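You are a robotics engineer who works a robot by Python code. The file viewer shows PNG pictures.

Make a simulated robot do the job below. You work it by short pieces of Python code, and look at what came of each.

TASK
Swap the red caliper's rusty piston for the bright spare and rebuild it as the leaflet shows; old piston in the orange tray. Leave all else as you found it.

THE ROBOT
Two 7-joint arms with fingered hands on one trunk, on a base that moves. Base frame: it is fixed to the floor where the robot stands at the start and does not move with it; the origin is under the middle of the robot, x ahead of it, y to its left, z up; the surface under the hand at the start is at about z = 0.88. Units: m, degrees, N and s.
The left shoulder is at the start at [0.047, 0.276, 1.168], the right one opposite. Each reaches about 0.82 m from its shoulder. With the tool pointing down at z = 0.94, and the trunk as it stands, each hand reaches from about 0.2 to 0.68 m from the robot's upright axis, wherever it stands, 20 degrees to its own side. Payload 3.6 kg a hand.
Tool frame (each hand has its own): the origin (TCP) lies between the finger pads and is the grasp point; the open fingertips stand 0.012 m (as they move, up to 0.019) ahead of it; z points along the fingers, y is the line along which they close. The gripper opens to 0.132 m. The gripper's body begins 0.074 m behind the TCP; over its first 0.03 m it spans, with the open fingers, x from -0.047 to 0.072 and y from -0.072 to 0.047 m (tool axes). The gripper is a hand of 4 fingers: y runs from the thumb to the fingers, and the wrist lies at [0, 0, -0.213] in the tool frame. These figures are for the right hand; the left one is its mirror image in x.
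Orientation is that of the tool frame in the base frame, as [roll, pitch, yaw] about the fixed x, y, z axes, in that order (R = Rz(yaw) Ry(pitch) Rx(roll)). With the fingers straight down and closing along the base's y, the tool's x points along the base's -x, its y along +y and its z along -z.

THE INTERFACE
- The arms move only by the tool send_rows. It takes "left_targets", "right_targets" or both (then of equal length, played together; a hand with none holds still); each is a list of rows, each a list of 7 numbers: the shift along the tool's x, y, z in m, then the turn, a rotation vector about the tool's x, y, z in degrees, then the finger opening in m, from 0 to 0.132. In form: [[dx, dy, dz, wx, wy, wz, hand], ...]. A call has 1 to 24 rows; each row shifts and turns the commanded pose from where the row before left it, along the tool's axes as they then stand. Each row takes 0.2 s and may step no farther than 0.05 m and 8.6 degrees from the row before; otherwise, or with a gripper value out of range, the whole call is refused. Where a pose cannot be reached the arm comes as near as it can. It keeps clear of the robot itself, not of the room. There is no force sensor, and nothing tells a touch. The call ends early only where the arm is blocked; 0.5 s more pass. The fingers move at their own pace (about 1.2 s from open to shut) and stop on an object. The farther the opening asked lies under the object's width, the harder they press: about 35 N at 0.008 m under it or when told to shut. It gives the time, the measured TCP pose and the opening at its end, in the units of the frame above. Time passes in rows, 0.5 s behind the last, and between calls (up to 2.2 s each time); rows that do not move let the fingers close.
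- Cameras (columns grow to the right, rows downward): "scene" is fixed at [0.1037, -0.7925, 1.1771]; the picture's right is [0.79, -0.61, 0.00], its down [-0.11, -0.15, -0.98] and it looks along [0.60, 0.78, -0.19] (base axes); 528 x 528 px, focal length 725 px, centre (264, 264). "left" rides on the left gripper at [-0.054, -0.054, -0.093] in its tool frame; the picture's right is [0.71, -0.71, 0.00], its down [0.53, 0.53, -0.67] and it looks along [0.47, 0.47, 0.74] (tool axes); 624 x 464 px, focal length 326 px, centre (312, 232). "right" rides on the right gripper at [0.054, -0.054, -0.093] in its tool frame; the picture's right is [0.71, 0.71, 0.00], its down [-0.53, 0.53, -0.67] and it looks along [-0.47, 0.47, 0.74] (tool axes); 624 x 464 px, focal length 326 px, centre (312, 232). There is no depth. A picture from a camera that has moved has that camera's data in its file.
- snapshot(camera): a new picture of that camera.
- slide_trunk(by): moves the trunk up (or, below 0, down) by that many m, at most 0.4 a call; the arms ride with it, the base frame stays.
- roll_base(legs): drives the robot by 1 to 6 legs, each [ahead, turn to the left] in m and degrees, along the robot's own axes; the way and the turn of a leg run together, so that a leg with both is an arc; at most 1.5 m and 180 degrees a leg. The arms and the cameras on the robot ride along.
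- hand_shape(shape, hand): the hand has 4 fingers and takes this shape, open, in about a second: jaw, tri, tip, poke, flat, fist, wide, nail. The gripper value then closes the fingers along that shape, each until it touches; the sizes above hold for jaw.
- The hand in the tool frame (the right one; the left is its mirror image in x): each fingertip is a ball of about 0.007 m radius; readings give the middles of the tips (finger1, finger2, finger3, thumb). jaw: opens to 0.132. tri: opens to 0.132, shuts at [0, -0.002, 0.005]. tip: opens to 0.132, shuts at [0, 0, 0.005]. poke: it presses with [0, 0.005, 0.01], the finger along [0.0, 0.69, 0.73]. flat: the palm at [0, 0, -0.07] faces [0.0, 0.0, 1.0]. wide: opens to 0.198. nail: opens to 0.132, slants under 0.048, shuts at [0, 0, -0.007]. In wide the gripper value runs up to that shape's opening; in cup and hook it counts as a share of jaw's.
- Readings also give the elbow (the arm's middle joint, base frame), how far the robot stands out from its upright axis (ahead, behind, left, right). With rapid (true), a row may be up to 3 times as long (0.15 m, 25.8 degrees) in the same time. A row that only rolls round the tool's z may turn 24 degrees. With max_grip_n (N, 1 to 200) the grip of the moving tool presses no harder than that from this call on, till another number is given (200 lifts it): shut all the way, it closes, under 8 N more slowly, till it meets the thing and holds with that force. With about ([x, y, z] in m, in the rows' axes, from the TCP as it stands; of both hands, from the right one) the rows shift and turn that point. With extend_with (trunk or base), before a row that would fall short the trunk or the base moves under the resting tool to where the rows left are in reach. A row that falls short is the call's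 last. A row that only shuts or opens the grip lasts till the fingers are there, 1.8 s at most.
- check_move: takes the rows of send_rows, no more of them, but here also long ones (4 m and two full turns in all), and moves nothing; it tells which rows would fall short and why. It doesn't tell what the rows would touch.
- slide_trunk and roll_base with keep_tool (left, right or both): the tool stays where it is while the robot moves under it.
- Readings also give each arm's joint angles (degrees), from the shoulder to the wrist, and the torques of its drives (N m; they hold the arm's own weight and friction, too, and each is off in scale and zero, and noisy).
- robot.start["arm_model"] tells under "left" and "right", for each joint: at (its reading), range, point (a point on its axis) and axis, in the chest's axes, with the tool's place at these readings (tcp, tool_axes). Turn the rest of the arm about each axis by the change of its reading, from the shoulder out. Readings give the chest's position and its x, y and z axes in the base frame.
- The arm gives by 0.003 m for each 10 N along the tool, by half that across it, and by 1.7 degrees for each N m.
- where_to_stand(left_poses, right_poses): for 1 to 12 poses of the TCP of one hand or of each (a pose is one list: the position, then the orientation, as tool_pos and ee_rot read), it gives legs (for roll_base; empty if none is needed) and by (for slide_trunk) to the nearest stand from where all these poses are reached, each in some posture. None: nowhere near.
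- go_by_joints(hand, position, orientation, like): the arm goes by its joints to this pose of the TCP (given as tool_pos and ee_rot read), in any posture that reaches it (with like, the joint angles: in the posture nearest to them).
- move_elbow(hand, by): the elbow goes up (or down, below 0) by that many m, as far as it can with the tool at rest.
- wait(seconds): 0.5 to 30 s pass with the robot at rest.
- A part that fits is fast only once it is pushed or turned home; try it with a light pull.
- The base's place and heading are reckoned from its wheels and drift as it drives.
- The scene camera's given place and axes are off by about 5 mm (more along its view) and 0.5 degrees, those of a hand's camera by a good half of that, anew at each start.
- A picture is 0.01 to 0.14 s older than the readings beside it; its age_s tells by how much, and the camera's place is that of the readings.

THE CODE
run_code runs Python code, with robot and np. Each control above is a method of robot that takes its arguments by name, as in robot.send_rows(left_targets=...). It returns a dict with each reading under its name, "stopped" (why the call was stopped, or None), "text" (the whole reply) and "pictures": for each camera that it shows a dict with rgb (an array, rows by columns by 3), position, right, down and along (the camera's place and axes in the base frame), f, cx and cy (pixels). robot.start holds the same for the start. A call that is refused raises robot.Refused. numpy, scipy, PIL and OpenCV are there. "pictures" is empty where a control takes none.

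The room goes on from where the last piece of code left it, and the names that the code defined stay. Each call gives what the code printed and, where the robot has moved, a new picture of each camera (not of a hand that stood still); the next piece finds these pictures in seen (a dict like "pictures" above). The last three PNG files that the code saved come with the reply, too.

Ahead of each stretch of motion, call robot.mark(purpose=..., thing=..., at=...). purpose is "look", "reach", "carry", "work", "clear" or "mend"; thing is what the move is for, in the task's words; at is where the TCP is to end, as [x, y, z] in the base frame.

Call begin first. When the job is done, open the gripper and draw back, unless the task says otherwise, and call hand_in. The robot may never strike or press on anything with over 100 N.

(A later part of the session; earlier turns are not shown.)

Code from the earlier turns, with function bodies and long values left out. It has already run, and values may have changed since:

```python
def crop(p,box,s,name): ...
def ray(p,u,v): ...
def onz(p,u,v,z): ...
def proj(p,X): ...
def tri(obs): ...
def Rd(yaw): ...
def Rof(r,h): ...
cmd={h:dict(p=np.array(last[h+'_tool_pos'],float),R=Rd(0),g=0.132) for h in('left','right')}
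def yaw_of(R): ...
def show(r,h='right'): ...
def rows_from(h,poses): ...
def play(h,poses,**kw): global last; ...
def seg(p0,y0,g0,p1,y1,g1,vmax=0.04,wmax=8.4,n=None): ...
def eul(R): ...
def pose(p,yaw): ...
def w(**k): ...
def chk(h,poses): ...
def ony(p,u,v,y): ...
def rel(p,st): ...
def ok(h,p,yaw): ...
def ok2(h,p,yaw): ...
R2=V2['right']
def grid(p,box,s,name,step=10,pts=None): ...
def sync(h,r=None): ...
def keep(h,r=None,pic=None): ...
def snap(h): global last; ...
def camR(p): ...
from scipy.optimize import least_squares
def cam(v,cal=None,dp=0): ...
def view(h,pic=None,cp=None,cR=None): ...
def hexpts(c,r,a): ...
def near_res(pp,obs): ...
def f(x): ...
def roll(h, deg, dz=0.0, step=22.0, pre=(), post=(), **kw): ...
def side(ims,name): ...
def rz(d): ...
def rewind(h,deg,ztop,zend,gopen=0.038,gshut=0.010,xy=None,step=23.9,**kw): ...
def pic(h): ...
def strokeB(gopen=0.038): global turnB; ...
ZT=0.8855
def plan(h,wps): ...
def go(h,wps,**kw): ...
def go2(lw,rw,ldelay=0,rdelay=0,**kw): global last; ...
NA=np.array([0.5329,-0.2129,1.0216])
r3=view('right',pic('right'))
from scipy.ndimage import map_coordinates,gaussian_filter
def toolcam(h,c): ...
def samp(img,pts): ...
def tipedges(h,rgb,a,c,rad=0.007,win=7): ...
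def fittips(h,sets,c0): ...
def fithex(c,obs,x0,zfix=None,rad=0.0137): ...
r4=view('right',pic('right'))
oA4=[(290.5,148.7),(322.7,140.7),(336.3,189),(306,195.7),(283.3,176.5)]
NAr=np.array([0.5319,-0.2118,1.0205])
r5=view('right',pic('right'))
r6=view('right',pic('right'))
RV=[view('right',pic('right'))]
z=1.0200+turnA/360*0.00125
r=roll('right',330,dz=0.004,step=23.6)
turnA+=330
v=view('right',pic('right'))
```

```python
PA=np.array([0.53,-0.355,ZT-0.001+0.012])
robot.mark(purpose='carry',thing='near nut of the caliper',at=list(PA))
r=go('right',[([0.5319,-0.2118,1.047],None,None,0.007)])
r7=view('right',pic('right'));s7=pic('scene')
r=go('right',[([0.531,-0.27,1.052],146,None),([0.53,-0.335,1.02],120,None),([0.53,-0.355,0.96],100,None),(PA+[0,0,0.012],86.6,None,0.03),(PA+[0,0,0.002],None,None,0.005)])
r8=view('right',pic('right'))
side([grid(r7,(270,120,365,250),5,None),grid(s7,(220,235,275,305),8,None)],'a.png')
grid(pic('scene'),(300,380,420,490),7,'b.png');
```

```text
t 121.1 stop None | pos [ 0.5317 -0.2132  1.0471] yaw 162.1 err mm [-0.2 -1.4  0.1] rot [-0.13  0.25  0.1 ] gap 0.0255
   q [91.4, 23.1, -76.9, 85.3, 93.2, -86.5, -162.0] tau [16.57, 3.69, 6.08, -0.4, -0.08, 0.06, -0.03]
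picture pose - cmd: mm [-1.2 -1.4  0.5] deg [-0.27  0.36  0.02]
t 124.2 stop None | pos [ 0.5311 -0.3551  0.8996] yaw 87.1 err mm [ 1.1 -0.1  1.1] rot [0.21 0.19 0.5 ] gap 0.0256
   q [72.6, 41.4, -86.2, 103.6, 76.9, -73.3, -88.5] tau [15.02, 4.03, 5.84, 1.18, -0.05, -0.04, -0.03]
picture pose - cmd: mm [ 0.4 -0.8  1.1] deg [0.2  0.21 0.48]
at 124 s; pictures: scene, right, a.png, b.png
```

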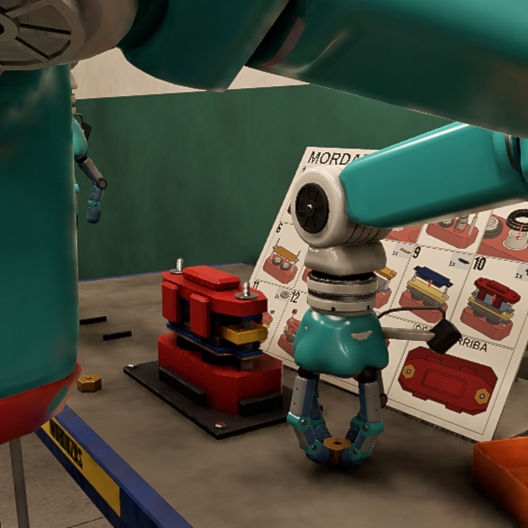

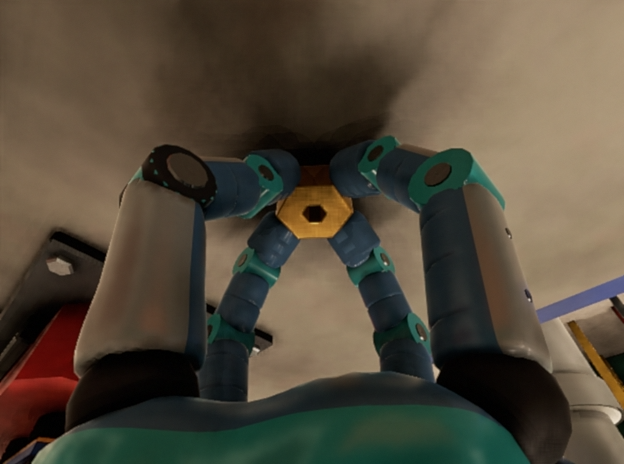

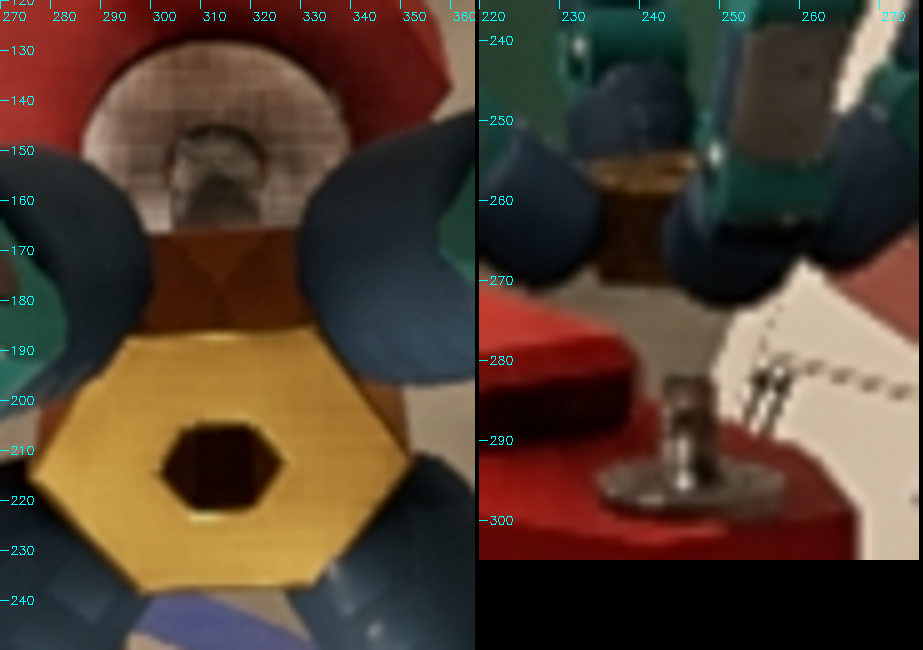

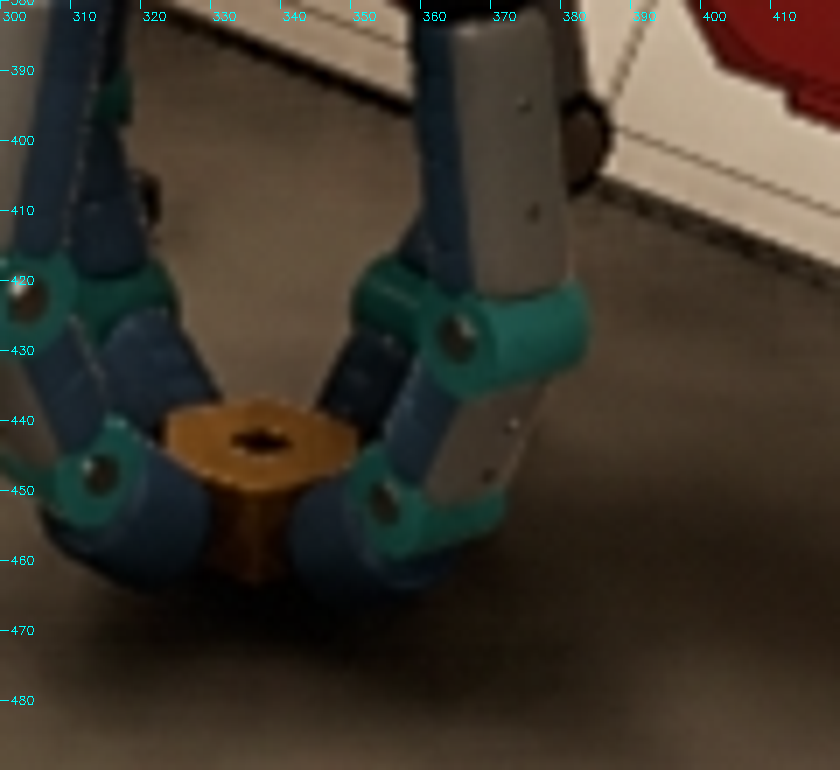

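```python
r=go('right',[(PA+[0,0,-0.0005],None,None,0.002)])
r9=view('right',pic('right'))
robot.mark(purpose='clear',thing='near nut of the caliper',at=[0.531,-0.30,1.07])
r=go('right',[(None,None,0.042),(PA+[0,0,0.03],None,None,0.015)])
r10=view('right',pic('right'))
robot.mark(purpose='reach',thing='near washer',at=[0.5319,-0.2118,1.05])
r=go('right',[([0.53,-0.34,1.02],None,0.07),([0.531,-0.28,1.075],None,0.10)])
r=robot.hand_shape(shape='nail',hand='right');last=r;cmd['right']['g']=r['right_finger_gap'];print(r['right_finger_gap'],r['right_fingertips'],r['right_shape'])
r11=view('right',pic('right'))
cmd['right']['g']=0.132
r=go('right',[([0.5319,-0.2118,1.05],None,0.034,0.02),(None,None,None),(None,None,None)])
print(r['right_fingertips'])
r12=view('right',pic('right'))
side([grid(r10,(270,120,365,250),5,None),grid(r12,(240,100,385,250),5,None)],'a.png')
grid(pic('scene'),(130,150,370,320),5,'b.png');
```

```text
t 125.1 stop None | pos [ 0.5304 -0.3561  0.8968] yaw 87.1 err mm [ 0.4 -1.1  0.8] rot [0.11 0.19 0.5 ] gap 0.0256
   q [72.3, 41.2, -86.3, 103.2, 76.7, -73.1, -88.6] tau [15.1, 3.12, 5.73, 0.85, -0.07, -0.01, 0.03]
picture pose - cmd: mm [ 2.  -0.8 -0. ] deg [0.09 0.22 0.38]
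t 127.1 stop None | pos [ 0.5313 -0.3565  0.9286] yaw 87.1 err mm [ 1.3 -1.5  2.1] rot [0.11 0.09 0.5 ] gap 0.0424
   q [74.7, 43.2, -84.3, 105.8, 79.6, -75.5, -88.2] tau [14.91, 3.48, 5.74, 0.54, 0.0, -0.03, -0.03]
picture pose - cmd: mm [ 0.6 -2.2  0.2] deg [0.28 0.18 0.42]
t 128.9 stop None | pos [ 0.5334 -0.282   1.0755] yaw 87.1 err mm [ 2.4 -2.   0.5] rot [0.11 0.19 0.5 ] gap 0.0989
   q [90.7, 36.2, -74.9, 98.5, 95.7, -87.9, -86.4] tau [15.23, 4.07, 6.22, -0.2, -0.09, 0.1, -0.05]
0.1312 [[0.0946, -0.0006, -0.0076], [0.0, 0.0732, 0.0049], [-0.0937, -0.0005, -0.0075], [0.0001, -0.0733, 0.0047]] nail
picture pose - cmd: mm [ 2.4 -0.5  0.4] deg [0.3  0.26 0.45]
t 131.5 stop None | pos [ 0.5324 -0.2134  1.0504] yaw 87.1 err mm [ 0.5 -1.6  0.4] rot [0.11 0.19 0.5 ] gap 0.0498
   q [92.9, 23.8, -77.6, 85.5, 94.8, -85.7, -87.0] tau [16.34, 3.97, 5.95, -0.3, -0.07, -0.01, 0.01]
[[0.0959, -0.0001, -0.009], [0.0005, 0.0255, -0.0067], [-0.0962, -0.0001, -0.0099], [-0.0006, -0.034, -0.0016]]
picture pose - cmd: mm [ 1.6 -2.7  0.1] deg [0.28 0.17 0.43]
at 132 s; pictures: scene, right, a.png, b.png
```

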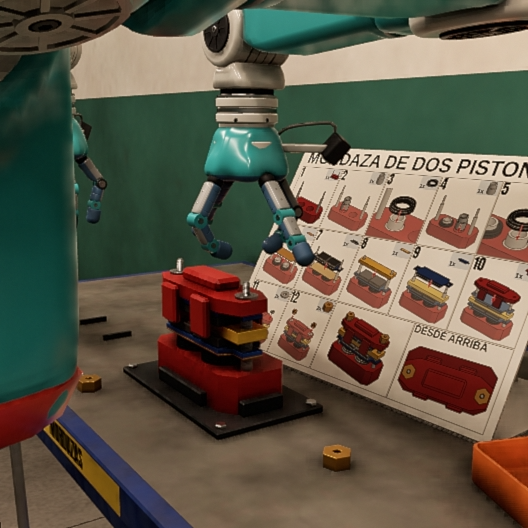

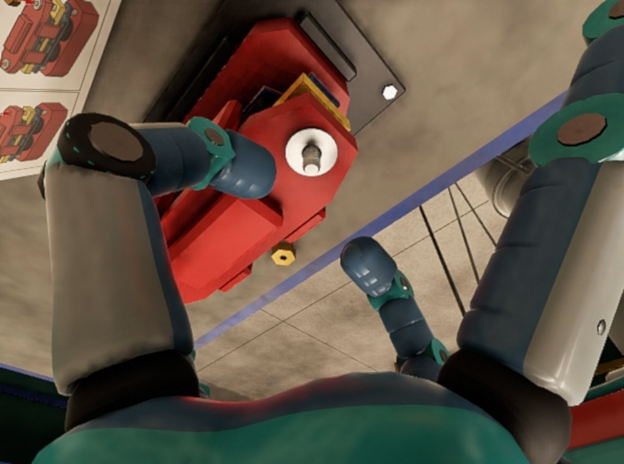

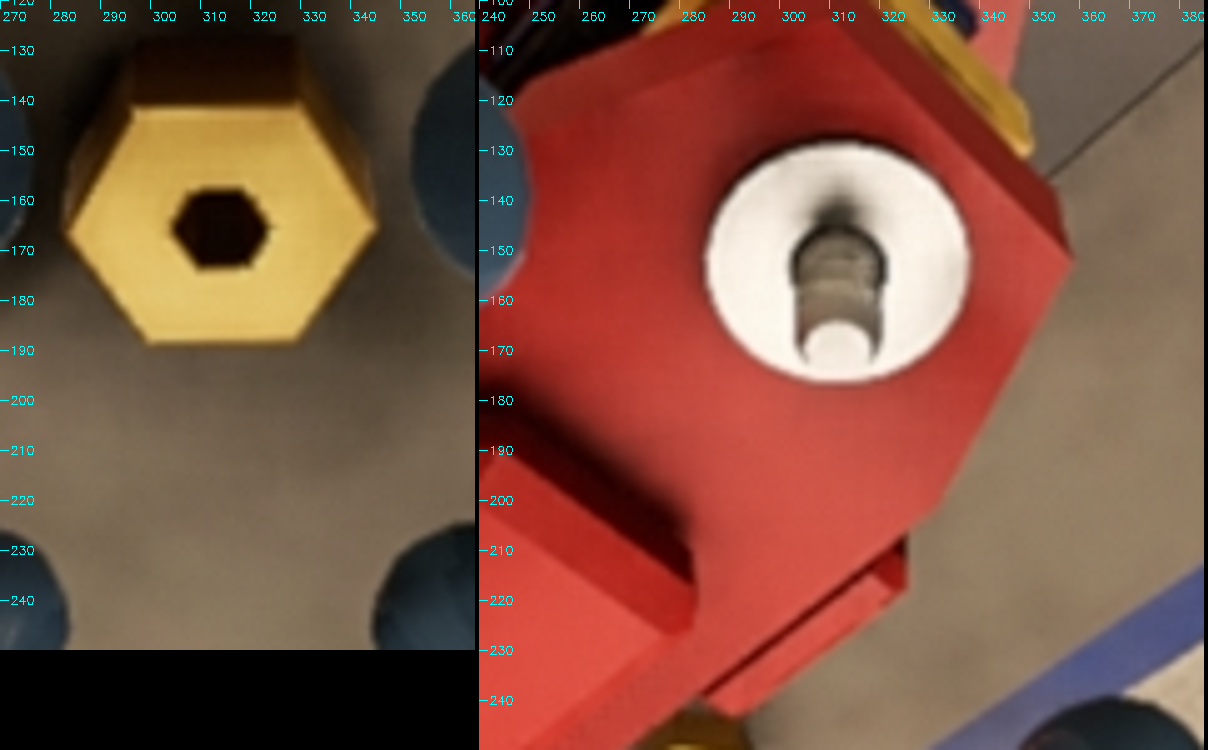

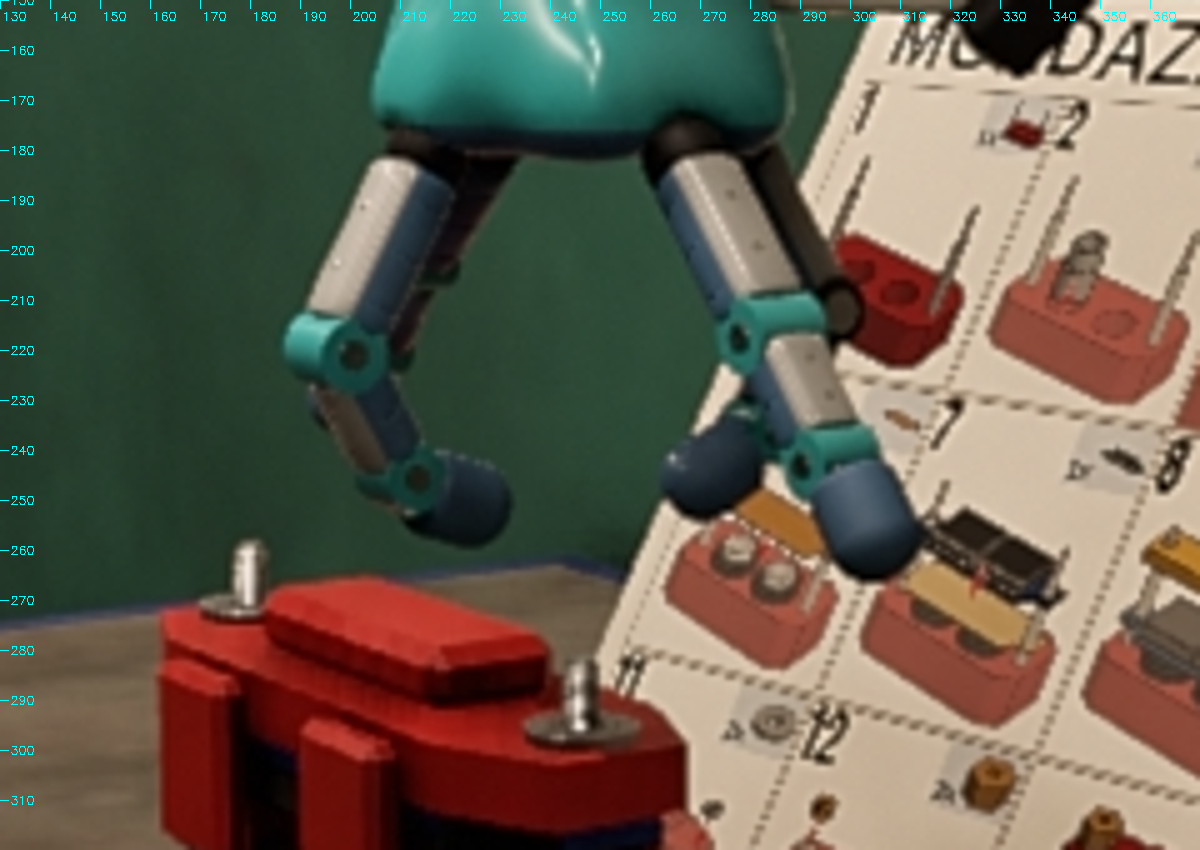

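```python
def circ(c,r,n=24):
    t=np.linspace(0,2*np.pi,n,endpoint=False);return np.array(c)+r*np.stack([np.cos(t),np.sin(t),0*t],1)
def fitcirc(c,C0,r0,zfix=True,rfix=False,win=4,n=48,ang=None,sm=0.6,show_=None):
    img=gaussian_filter(c['rgb'].astype(float),(sm,sm,0));C=np.array(C0,float);r=r0
    t=np.linspace(0,2*np.pi,n,endpoint=False)
    for it,w_ in enumerate((win,max(2,win/2),1.5)):
        Pp=proj(c,circ(C,r,n));Po=proj(c,circ(C,r*1.05,n));pts=[]
        pc=proj(c,C)
        for p0,p1 in zip(Pp,Po):
            dn=(p1-p0)/np.linalg.norm(p1-p0)
            if ang is not None and not ang(np.degrees(np.arctan2(-dn[1],dn[0]))%360):continue
            ss=np.arange(-w_,w_+.01,0.2);I=samp(img,p0+ss[:,None]*dn);g=np.linalg.norm(np.gradient(I,axis=0),axis=1);i=np.argmax(g)
            if 0<i<len(ss)-1 and g[i]>1.2:pts.append(p0+ss[i]*dn)
        pts=np.array(pts)
        def f(x):
            z=C[2] if zfix else x[2];rr=r if rfix else x[3]
            return np.r_[[(np.linalg.norm(onz(c,*q,z)[:2]-x[:2])-rr)/0.0002 for q in pts],(x[2]-C[2])*1e-1,(x[3]-r)*1e-1]
        s_=least_squares(f,[*C,r],x_scale=0.001,loss='cauchy');x=s_.x
        C=np.array([x[0],x[1],C[2] if zfix else x[2]]);r=r if rfix else x[3]
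    return C,r,pts,np.median(np.abs(s_.fun[:-2]))*0.2
C,rr,pts,e=fitcirc(cam(r12),[0.5319,-0.2118,1.0075],0.012);print(C,rr,len(pts),e)
C,rr,pts,e=fitcirc(cam(r12),[0.5319,-0.2118,1.0075],0.012,zfix=False,rfix=True);print(C,rr,len(pts),e)
r=go('right',[([0.5319,-0.2118,1.022],64.6,0.033,0.01)])
print(r['right_fingertips'])
r13=view('right',pic('right'))
grid(r13,(220,110,400,290),5,'a.png')
grid(pic('scene'),(190,230,320,320),9,'b.png');
```

```text
[ 0.5325175  -0.21056648  1.0075    ] 0.011931450938482193 48 0.04586234237170979
[ 0.53223637 -0.21024995  1.00671299] 0.012 48 0.04574976383562527
t 132.9 stop None | pos [ 0.5327 -0.213   1.0242] yaw 64.7 err mm [ 0.8 -1.2  2.2] rot [ 0.05 -0.13  0.1 ] gap 0.0344
   q [90.7, 22.6, -80.5, 85.3, 92.3, -82.5, -64.4] tau [15.9, 3.95, 5.93, -0.1, -0.05, -0.01, -0.06]
[[0.0959, -0.0001, -0.009], [0.0, 0.0231, -0.0068], [-0.0959, 0.0001, -0.0089], [-0.0006, -0.024, -0.007]]
picture pose - cmd: mm [ 1.4 -1.2  0.6] deg [ 0.18 -0.14  0.12]
at 133 s; pictures: scene, right, a.png, b.png
```

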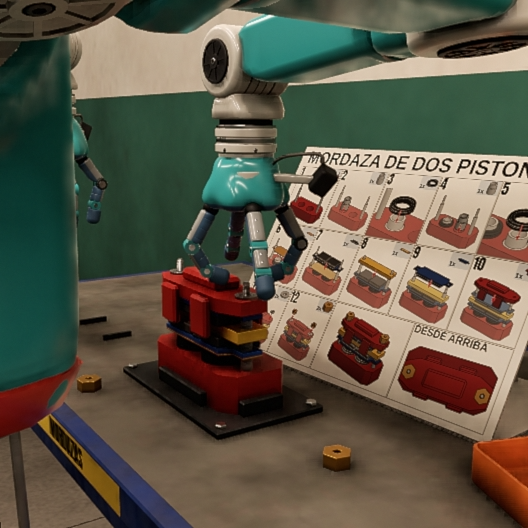

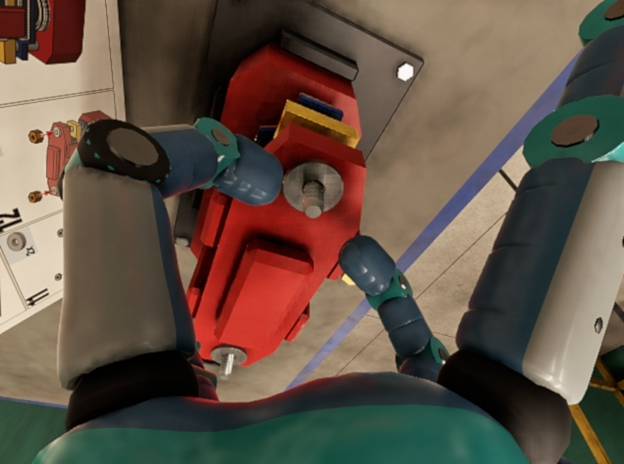

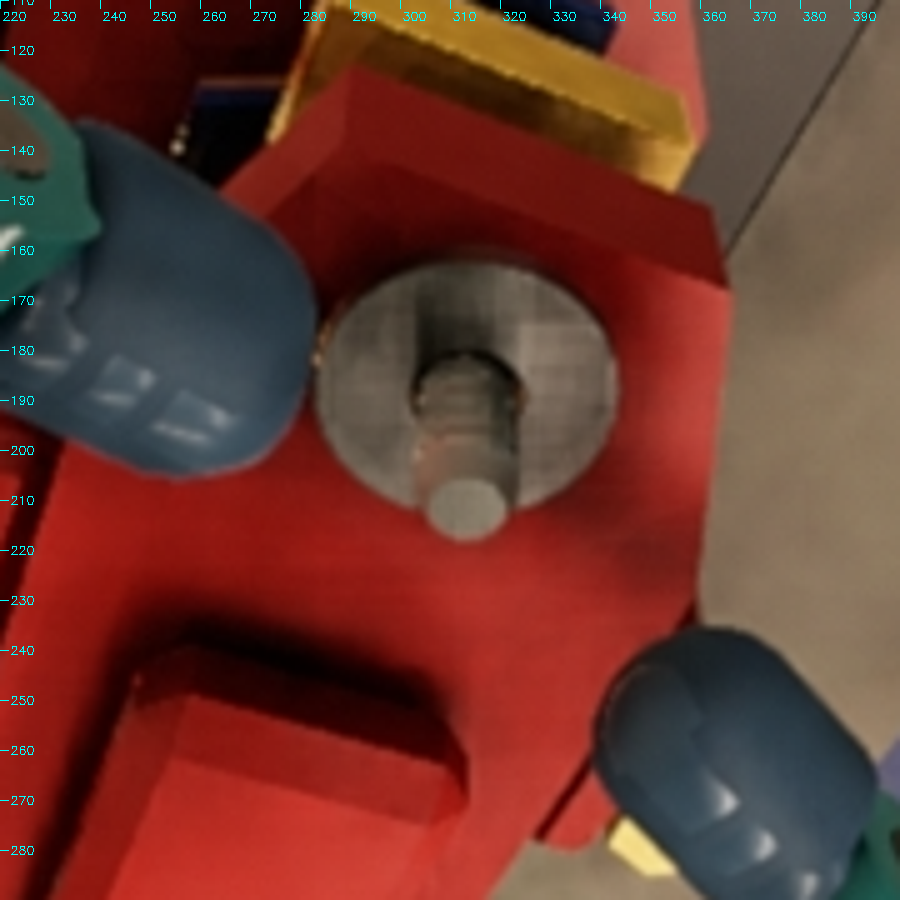

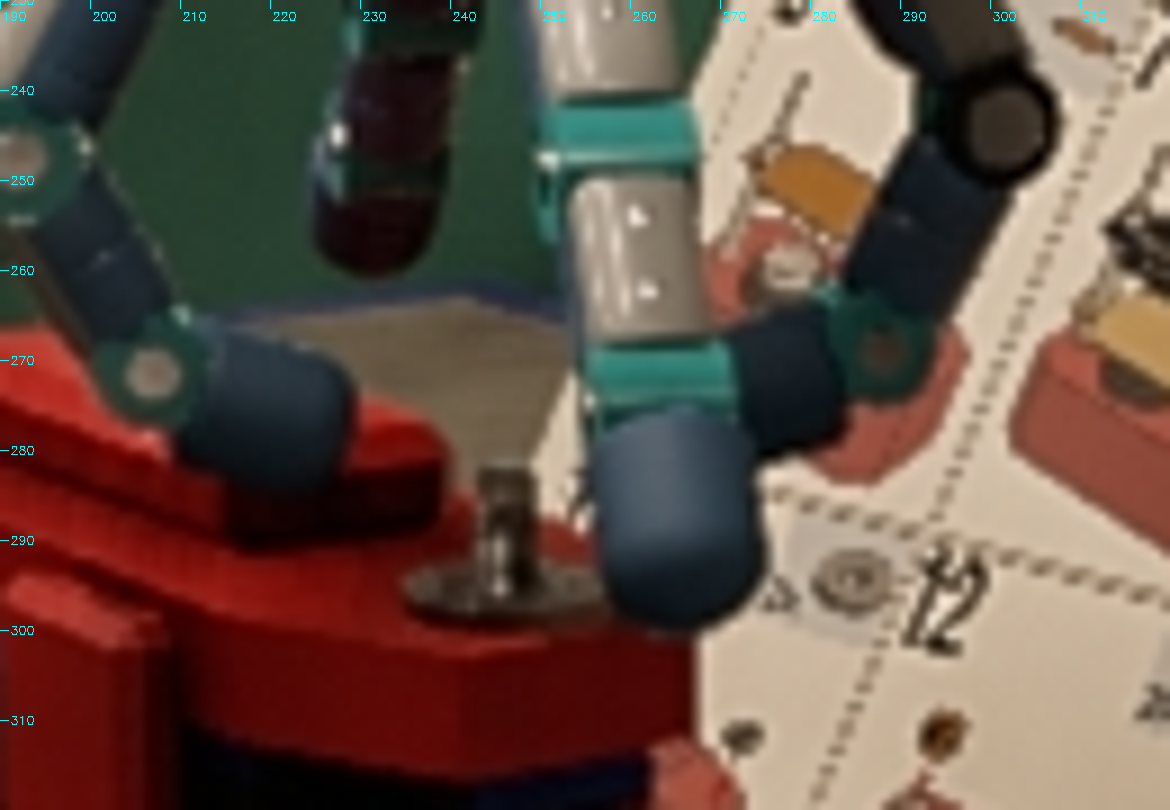

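```python
C,rr,pts,e=fitcirc(cam(r13),[0.5319,-0.2118,1.0075],0.012,ang=lambda a:not(150<a<200));print(C,rr,len(pts),e)
C2,rr,pts,e=fitcirc(cam(r13),[0.5319,-0.2118,1.0075],0.012,zfix=False,rfix=True,ang=lambda a:not(150<a<200));print(C2,rr,len(pts),e)
WA=np.array([0.5320,-0.2110,1.0058])
robot.mark(purpose='reach',thing='near washer',at=list(WA))
r=go('right',[(WA+[0,0,0.004],None,None,0.007),(WA,None,None,0.002)])
print(r['right_fingertips'])
r14=view('right',pic('right'));s14=pic('scene')
side([grid(r14,(230,140,400,290),4,None),grid(s14,(200,255,300,320),7,None)],'a.png')
```

```text
[ 0.5323625 -0.2107507  1.0075   ] 0.011942687342193491 36 0.06521499962507289
[ 0.53223595 -0.21040538  1.00694447] 0.012 36 0.08026205295765843
t 134.1 stop None | pos [ 0.5327 -0.2132  1.0057] yaw 64.8 err mm [ 0.7 -2.2 -0.1] rot [-0.  -0.   0.2] gap 0.0344
   q [89.2, 21.6, -81.4, 84.4, 90.9, -81.5, -64.6] tau [15.82, 3.4, 5.67, -0.39, -0.12, 0.04, -0.02]
[[0.0959, -0.0001, -0.009], [0.0, 0.0231, -0.0068], [-0.0959, 0.0001, -0.0089], [-0.0006, -0.024, -0.007]]
picture pose - cmd: mm [ 1.  -1.2  1. ] deg [0.03 0.08 0.14]
at 134 s; pictures: scene, right, a.png
```

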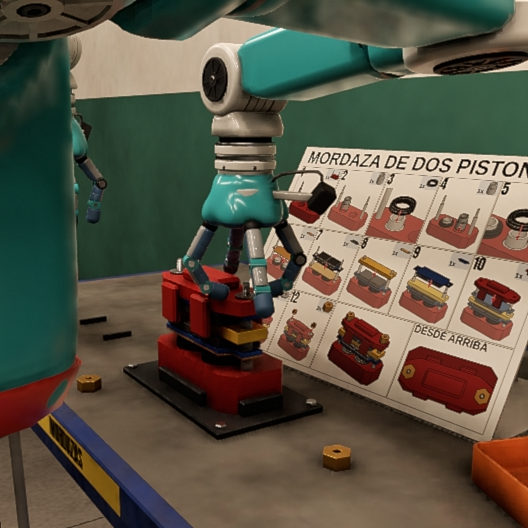

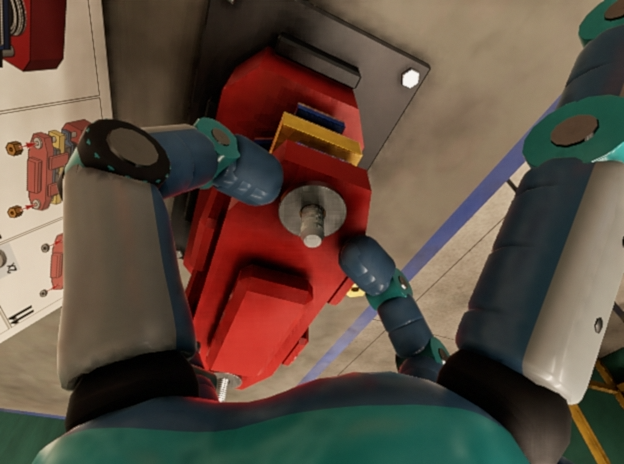

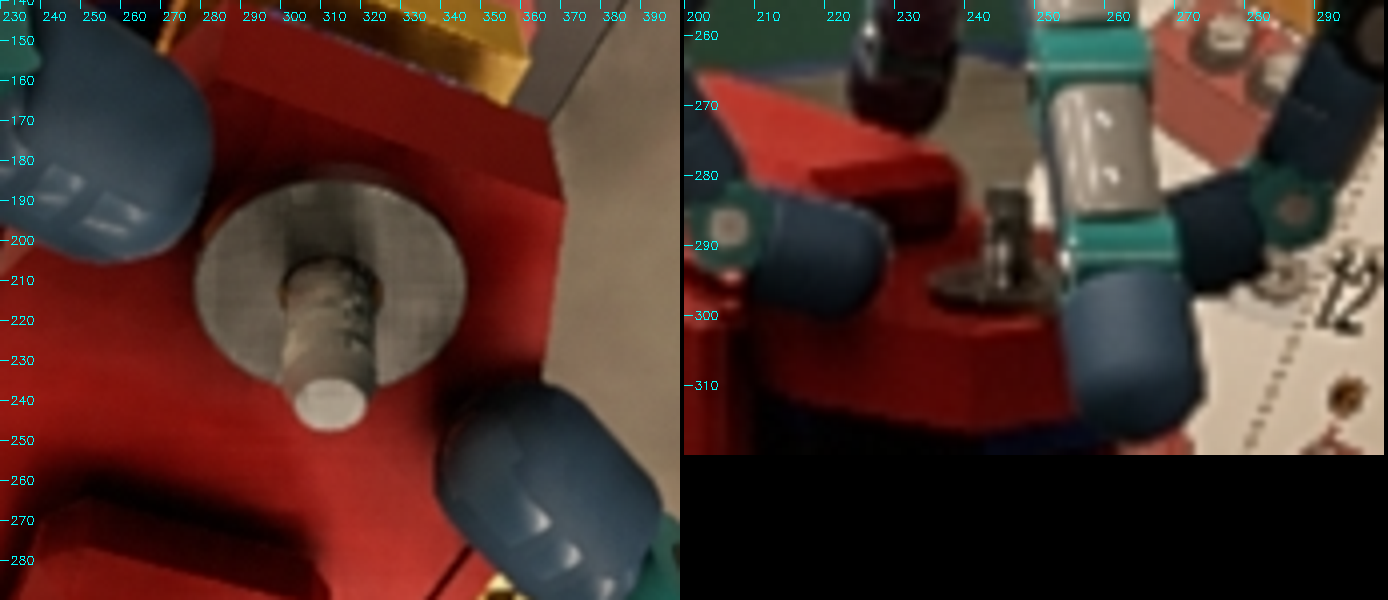

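```python
WA=np.array([0.5322,-0.2107,1.0044])
r=go('right',[(WA,None,None)])
print(r['right_fingertips'])
r=go('right',[(None,None,0.0)],max_grip_n=5)
print(r['right_fingertips'])
r15=view('right',pic('right'));s15=pic('scene')
side([grid(r15,(230,140,400,290),4,None),grid(s15,(200,255,300,320),7,None)],'a.png')
```

```text
t 134.6 stop None | pos [ 0.532  -0.2126  1.0052] yaw 64.8 err mm [-0.2 -1.9  0.8] rot [-0.  -0.   0.2] gap 0.0344
   q [89.1, 21.6, -81.5, 84.5, 90.8, -81.4, -64.5] tau [15.78, 3.39, 5.85, 0.23, -0.15, 0.06, 0.04]
[[0.0959, -0.0001, -0.009], [0.0, 0.0231, -0.0068], [-0.0959, 0.0001, -0.0089], [-0.0006, -0.024, -0.007]]
t 136.1 stop None | pos [ 0.5317 -0.2111  1.0065] yaw 64.8 err mm [-0.5 -0.4  2.1] rot [-0.  -0.   0.2] gap 0.0188
   q [89.2, 21.6, -81.4, 84.5, 90.9, -81.4, -64.5] tau [15.34, 3.69, 4.88, 0.22, 0.05, -0.02, -0.04]
[[0.089, -0.0001, -0.0037], [-0.0001, 0.015, -0.0064], [-0.0887, -0.0003, -0.0034], [0.0004, -0.0184, -0.0068]]
picture pose - cmd: mm [ 0.4 -1.3  2.3] deg [0.06 0.03 0.14]
at 136 s; pictures: scene, right, a.png
```

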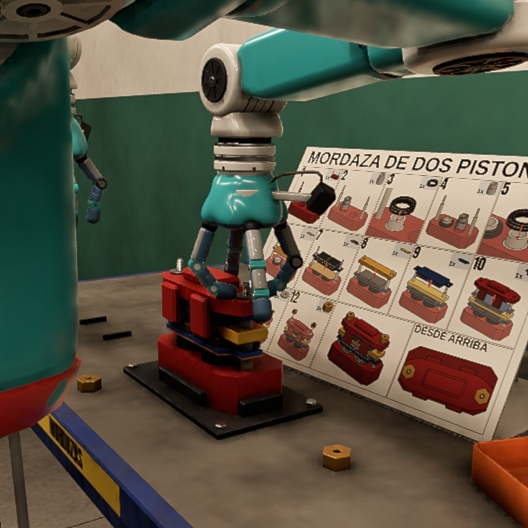

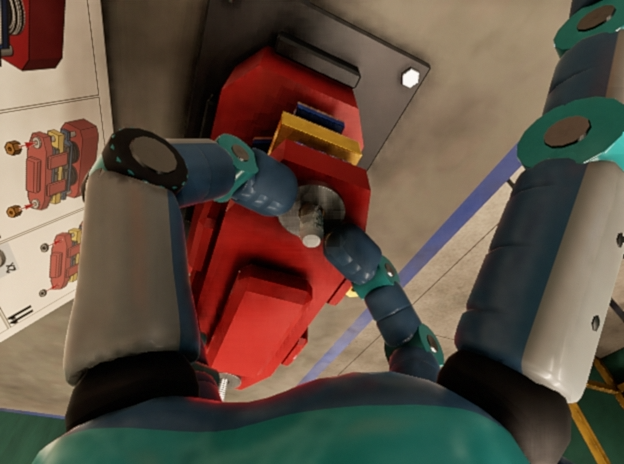

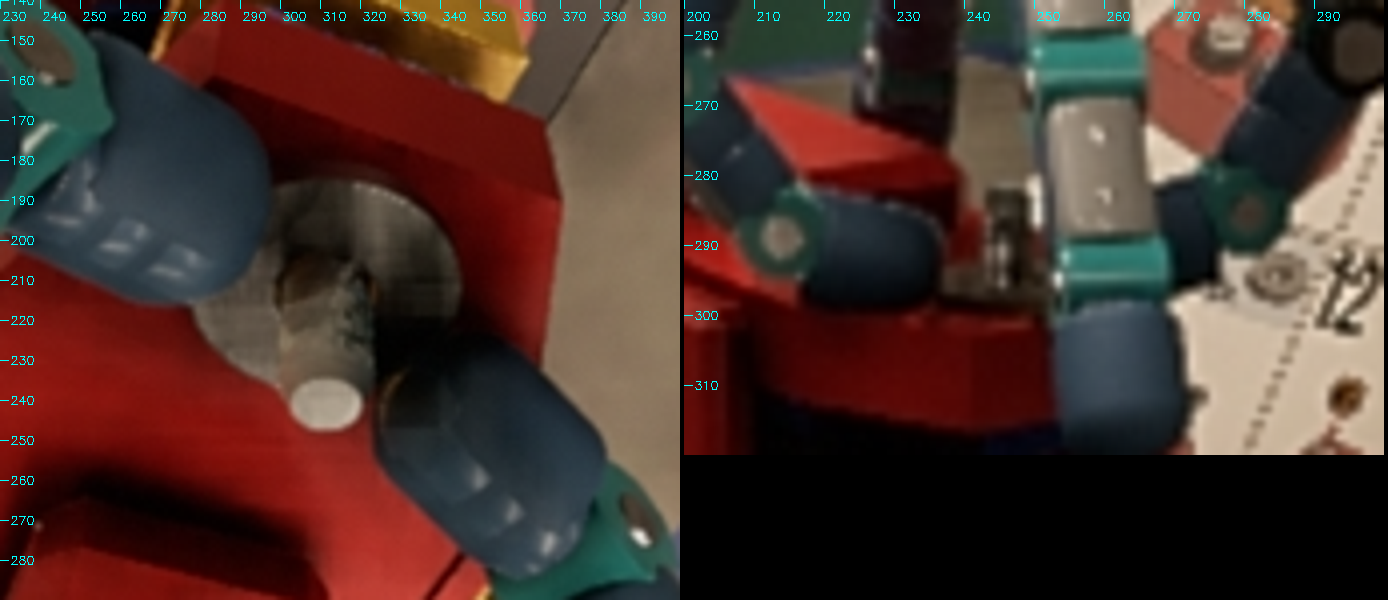

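```python
robot.mark(purpose='carry',thing='near washer',at=[0.499,-0.55,0.892])
r=go('right',[(WA+[0,0,0.008],None,None,0.004)])
print(r['right_fingertips'])
r16=view('right',pic('right'));s16=pic('scene')
side([grid(r16,(230,130,400,290),4,None),grid(s16,(200,255,300,320),7,None)],'a.png')
```

```text
t 136.9 stop None | pos [ 0.5323 -0.2132  1.0131] yaw 64.8 err mm [ 0.1 -2.5  0.7] rot [-0.  -0.   0.2] gap 0.0179
   q [89.8, 21.9, -80.9, 84.6, 91.4, -82.1, -64.6] tau [16.56, 4.22, 6.1, -0.51, 0.01, -0.09, -0.1]
[[0.0813, 0.001, 0.0009], [0.0004, 0.0147, -0.0067], [-0.0837, -0.0002, 0.0001], [-0.0004, -0.0175, -0.0067]]
picture pose - cmd: mm [ 0.9 -1.   0.5] deg [-0.   -0.03  0.18]
at 137 s; pictures: scene, right, a.png
```

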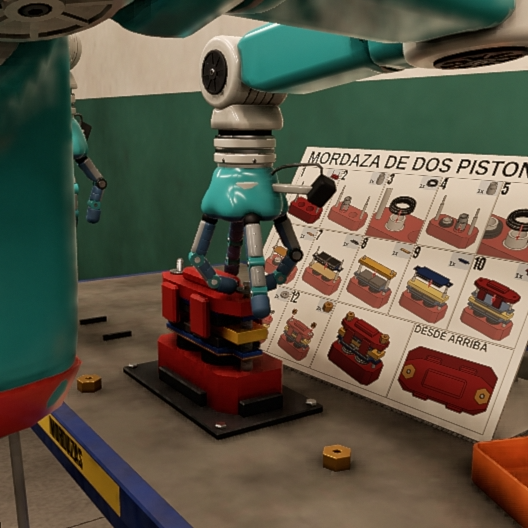

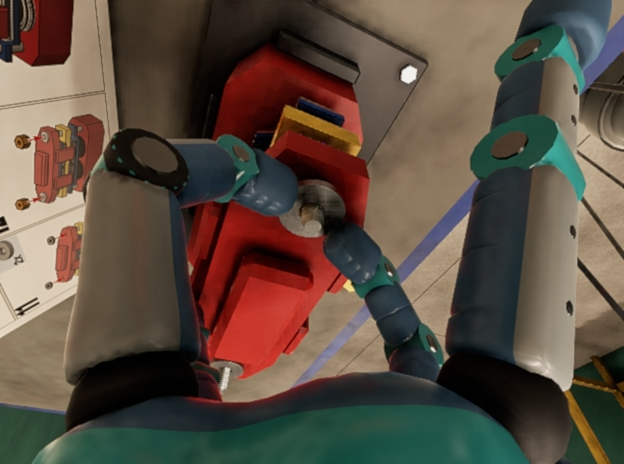

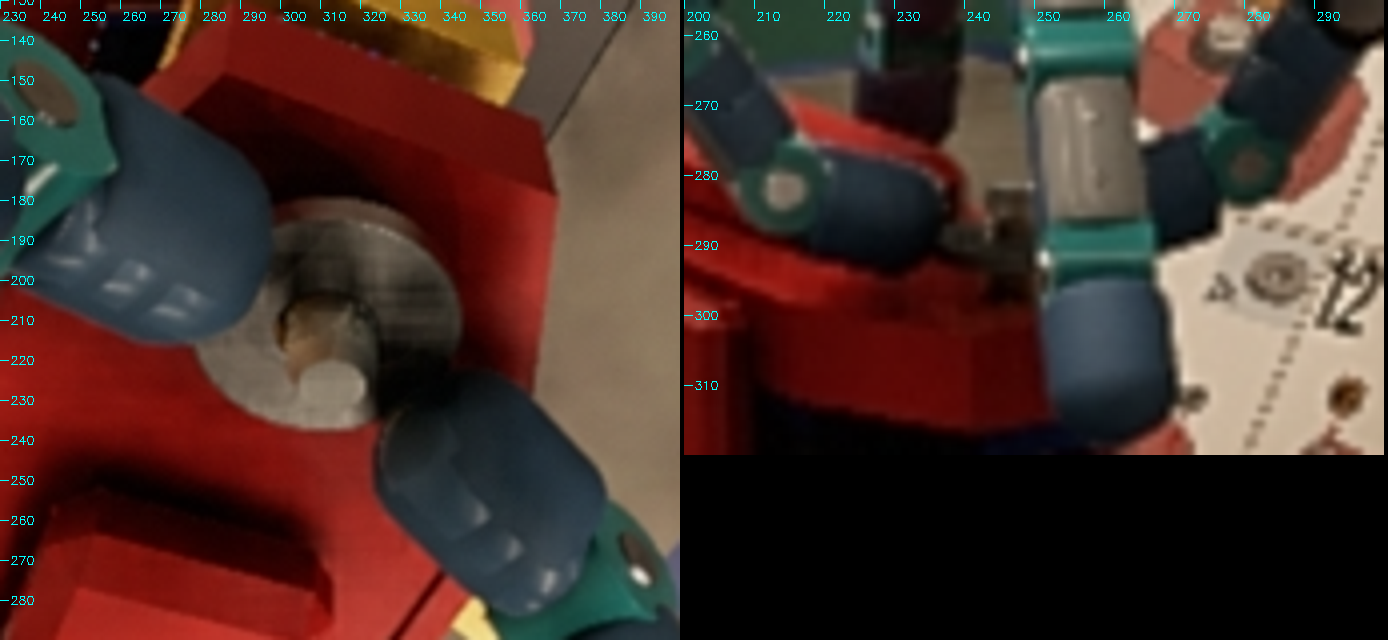

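```python
r=go('right',[(WA+[0,0,0.032],None,None,0.008)])
print(r['right_fingertips'])
r17=view('right',pic('right'));s17=pic('scene')
side([grid(r17,(230,110,400,290),4,None),grid(s17,(200,235,300,320),7,None)],'a.png')
for v,uvs in ((r3,[(364,298),(369,318)]),(r4,[(368,326),(373,345)]),(RV[-1],[(590,262),(617,279)])):
    print([onz(cam(v),*q,0.890).round(4) for q in uvs])
side([grid(r3,(345,285,390,330),10,None),grid(RV[-1],(570,245,624,295),10,None)],'b.png')
```

```text
t 137.9 stop None | pos [ 0.5337 -0.2123  1.0373] yaw 64.8 err mm [ 1.5 -1.6  0.9] rot [-0.  -0.   0.2] gap 0.0178
   q [91.6, 22.6, -79.1, 84.9, 93.1, -84.2, -64.6] tau [16.64, 3.24, 6.01, -0.49, 0.04, -0.08, 0.01]
[[0.0813, 0.001, 0.0009], [0.0004, 0.0147, -0.0067], [-0.0799, 0.0006, 0.0024], [-0.0004, -0.0175, -0.0067]]
picture pose - cmd: mm [ 1.3 -0.1 -0. ] deg [ 0.02 -0.13  0.09]
[array([ 0.5055, -0.5499,  0.89  ]), array([ 0.5023, -0.6045,  0.89  ])]
[array([ 0.5051, -0.5474,  0.89  ]), array([ 0.502 , -0.6006,  0.89  ])]
[array([ 0.5056, -0.5488,  0.89  ]), array([ 0.5018, -0.6016,  0.89  ])]
at 138 s; pictures: scene, right, a.png, b.png
```

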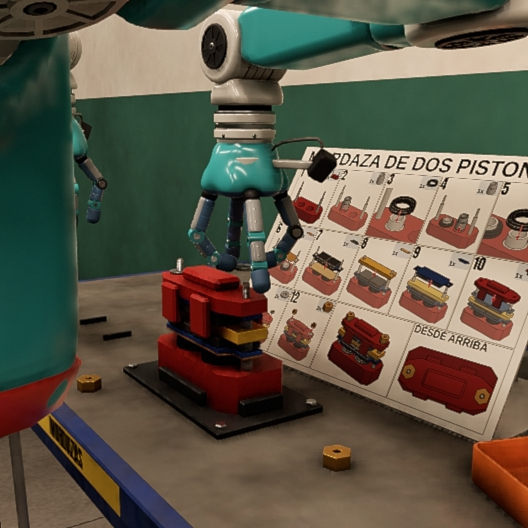

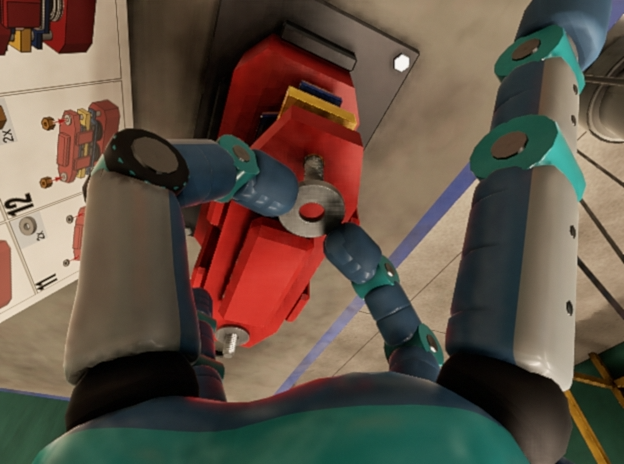

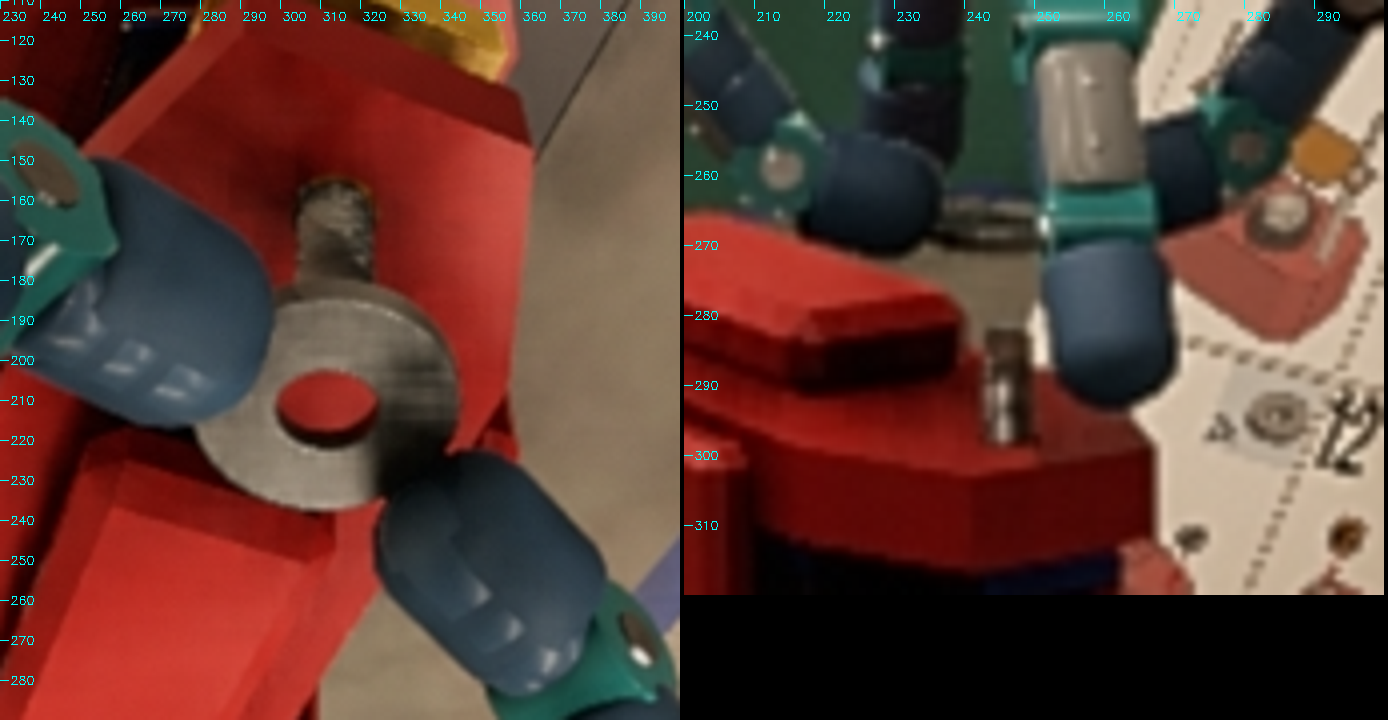

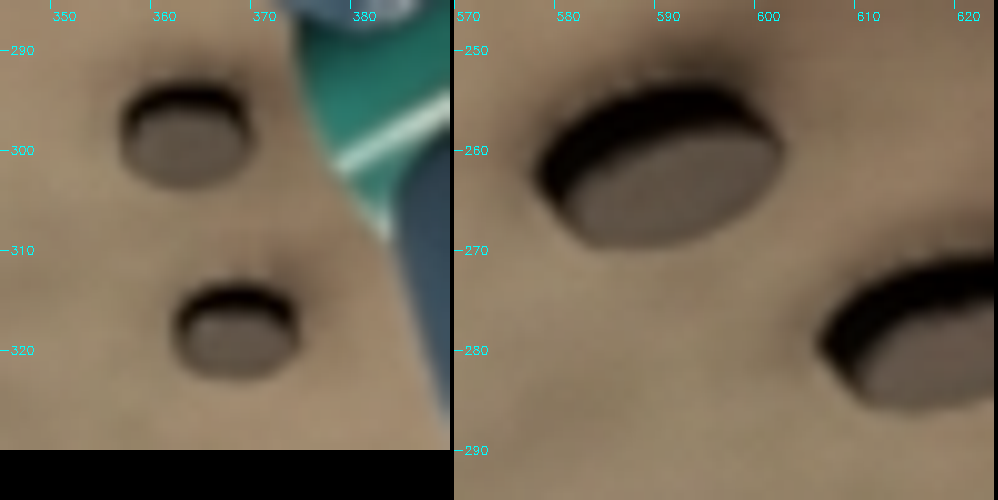

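```python
r2=view('right',R2,[0.5619,-0.5228,1.242],Rd(-69.5))
grid(r2,(200,0,410,160),5,'a.png');grid(r6,(240,290,390,410),6,'b.png')
for z in (0.915,0.925):
    print(z,[onz(cam(r2),*q,z).round(3) for q in [(252,36),(392,29),(383,141),(267,143)]])
    print(z,[onz(cam(r6),*q,z).round(3) for q in [(296,322),(367,358)]])
print(tri([(cam(r3),363.5,299.7),(cam(RV[-1]),592,263.6)]))
for v in (r3,r4): print([onz(cam(v),*q,0.8905).round(4) for q in ([(363.5,299.7),(368.7,319.4)] if v is r3 else [(368,327),(373,346)])])
```

```text
picture pose - cmd: mm [ 0.7 -1.8 -0.5] deg [-0.04  0.02 -0.  ]
0.915 [array([ 0.541, -0.588,  0.915]), array([ 0.599, -0.443,  0.915]), array([ 0.725, -0.489,  0.915]), array([ 0.661, -0.637,  0.915])]
0.915 [array([ 0.604, -0.437,  0.915]), array([ 0.714, -0.479,  0.915])]
0.925 [array([ 0.54 , -0.586,  0.925]), array([ 0.597, -0.444,  0.925]), array([ 0.719, -0.49 ,  0.925]), array([ 0.657, -0.633,  0.925])]
0.925 [array([ 0.598, -0.422,  0.925]), array([ 0.703, -0.462,  0.925])]
(array([ 0.50330446, -0.5597749 ,  0.88577165]), [array([0.1, 0.1]), array([-0.2, -0. ])])
[array([ 0.504 , -0.5531,  0.8905]), array([ 0.5012, -0.6076,  0.8905])]
[array([ 0.5047, -0.5491,  0.8905]), array([ 0.5016, -0.6026,  0.8905])]
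at 138 s; pictures: a.png, b.png
```

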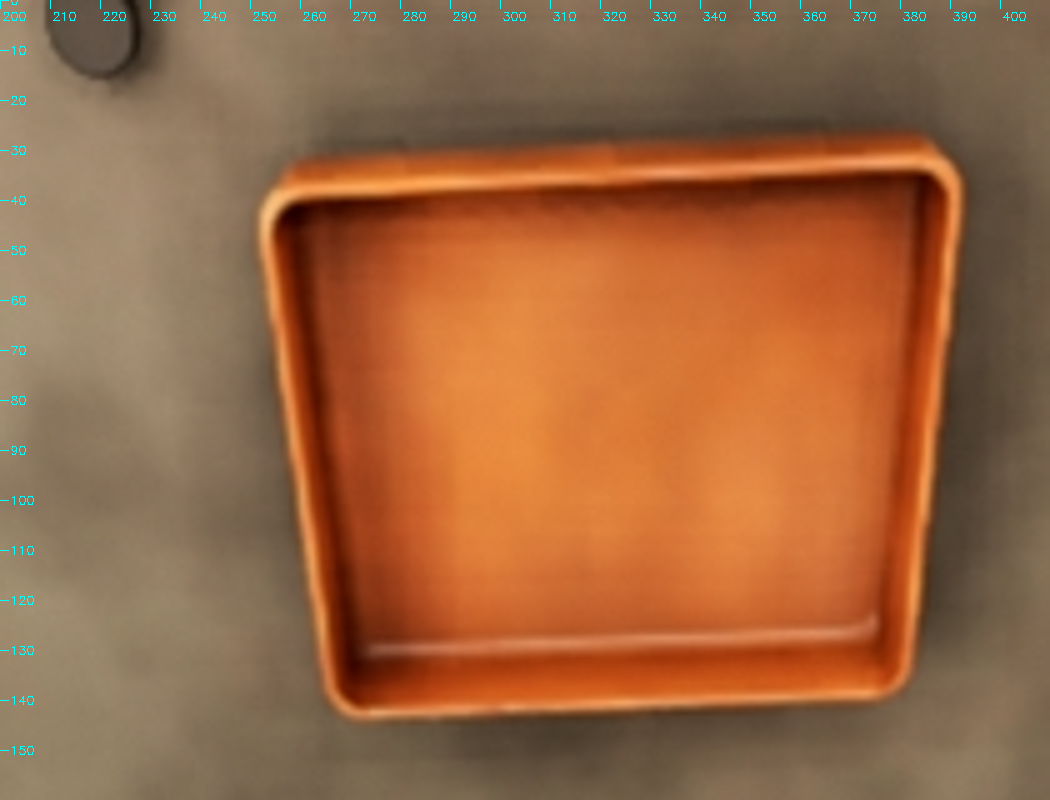

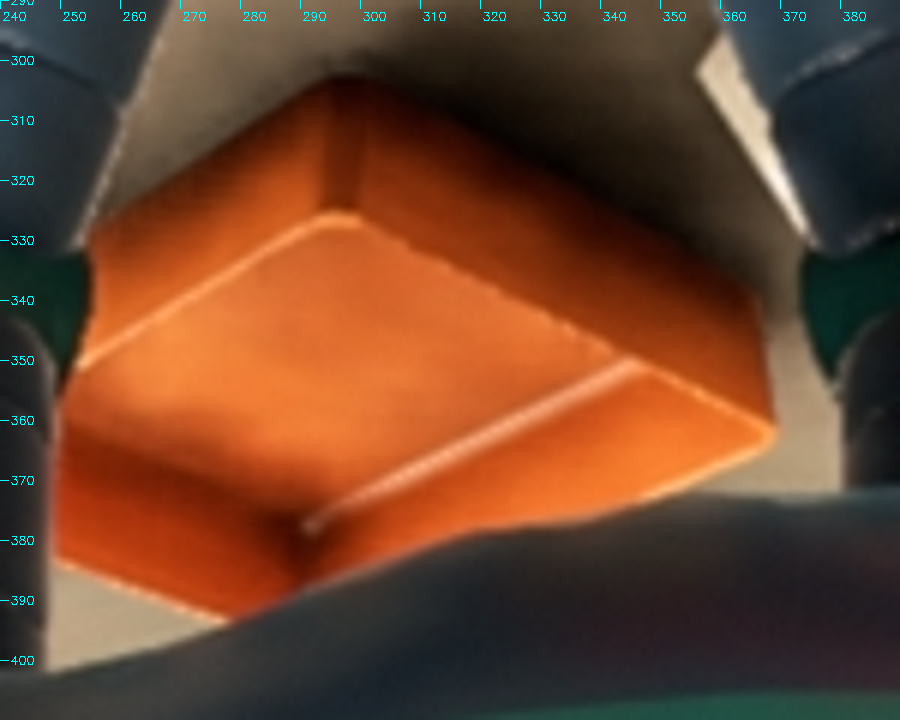

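```python
x,e=fithex(cam(r10),[(296.5,141.3),(330,140.8),(345.3,165.5),(329,188.5),(299,189),(283,166.5)],[0.53,-0.355,0.897,40]);print(x,e)
NAp=x[:3].copy();NAang=x[3]
def intool(v,X): return (np.array(X)-v['cp'])@v['cR']
C,rr,pts,e=fitcirc(cam(r17),r17['cp']+[0,0,0.0025],0.012,zfix=False,rfix=True,ang=lambda a:(0<a<40) or (200<a<290) or a>345 or 75<a<115)
print(C,e,len(pts),intool(r17,C))
C,rr,pts,e=fitcirc(cam(r17),r17['cp']+[0,0,0.002],0.0043,zfix=True,rfix=False,ang=lambda a:(0<a<180),win=3);print(C,rr,intool(r17,C))
grid(r17,(260,170,365,250),8,'a.png',pts=proj(cam(r17),np.r_[circ(C,0.012),circ(C,rr)]));
```

```text
[ 0.5294 -0.3536  0.8932 42.7157] 0.44
[ 0.53328202 -0.20945016  1.03678604] 0.13109535448023976 21 [-0.00159314 -0.00044132 -0.00038604]
[ 0.53375142 -0.2107751   1.0384    ] 0.004444663489618795 [-0.00059762 -0.00143367 -0.002     ]
at 138 s; pictures: a.png
```

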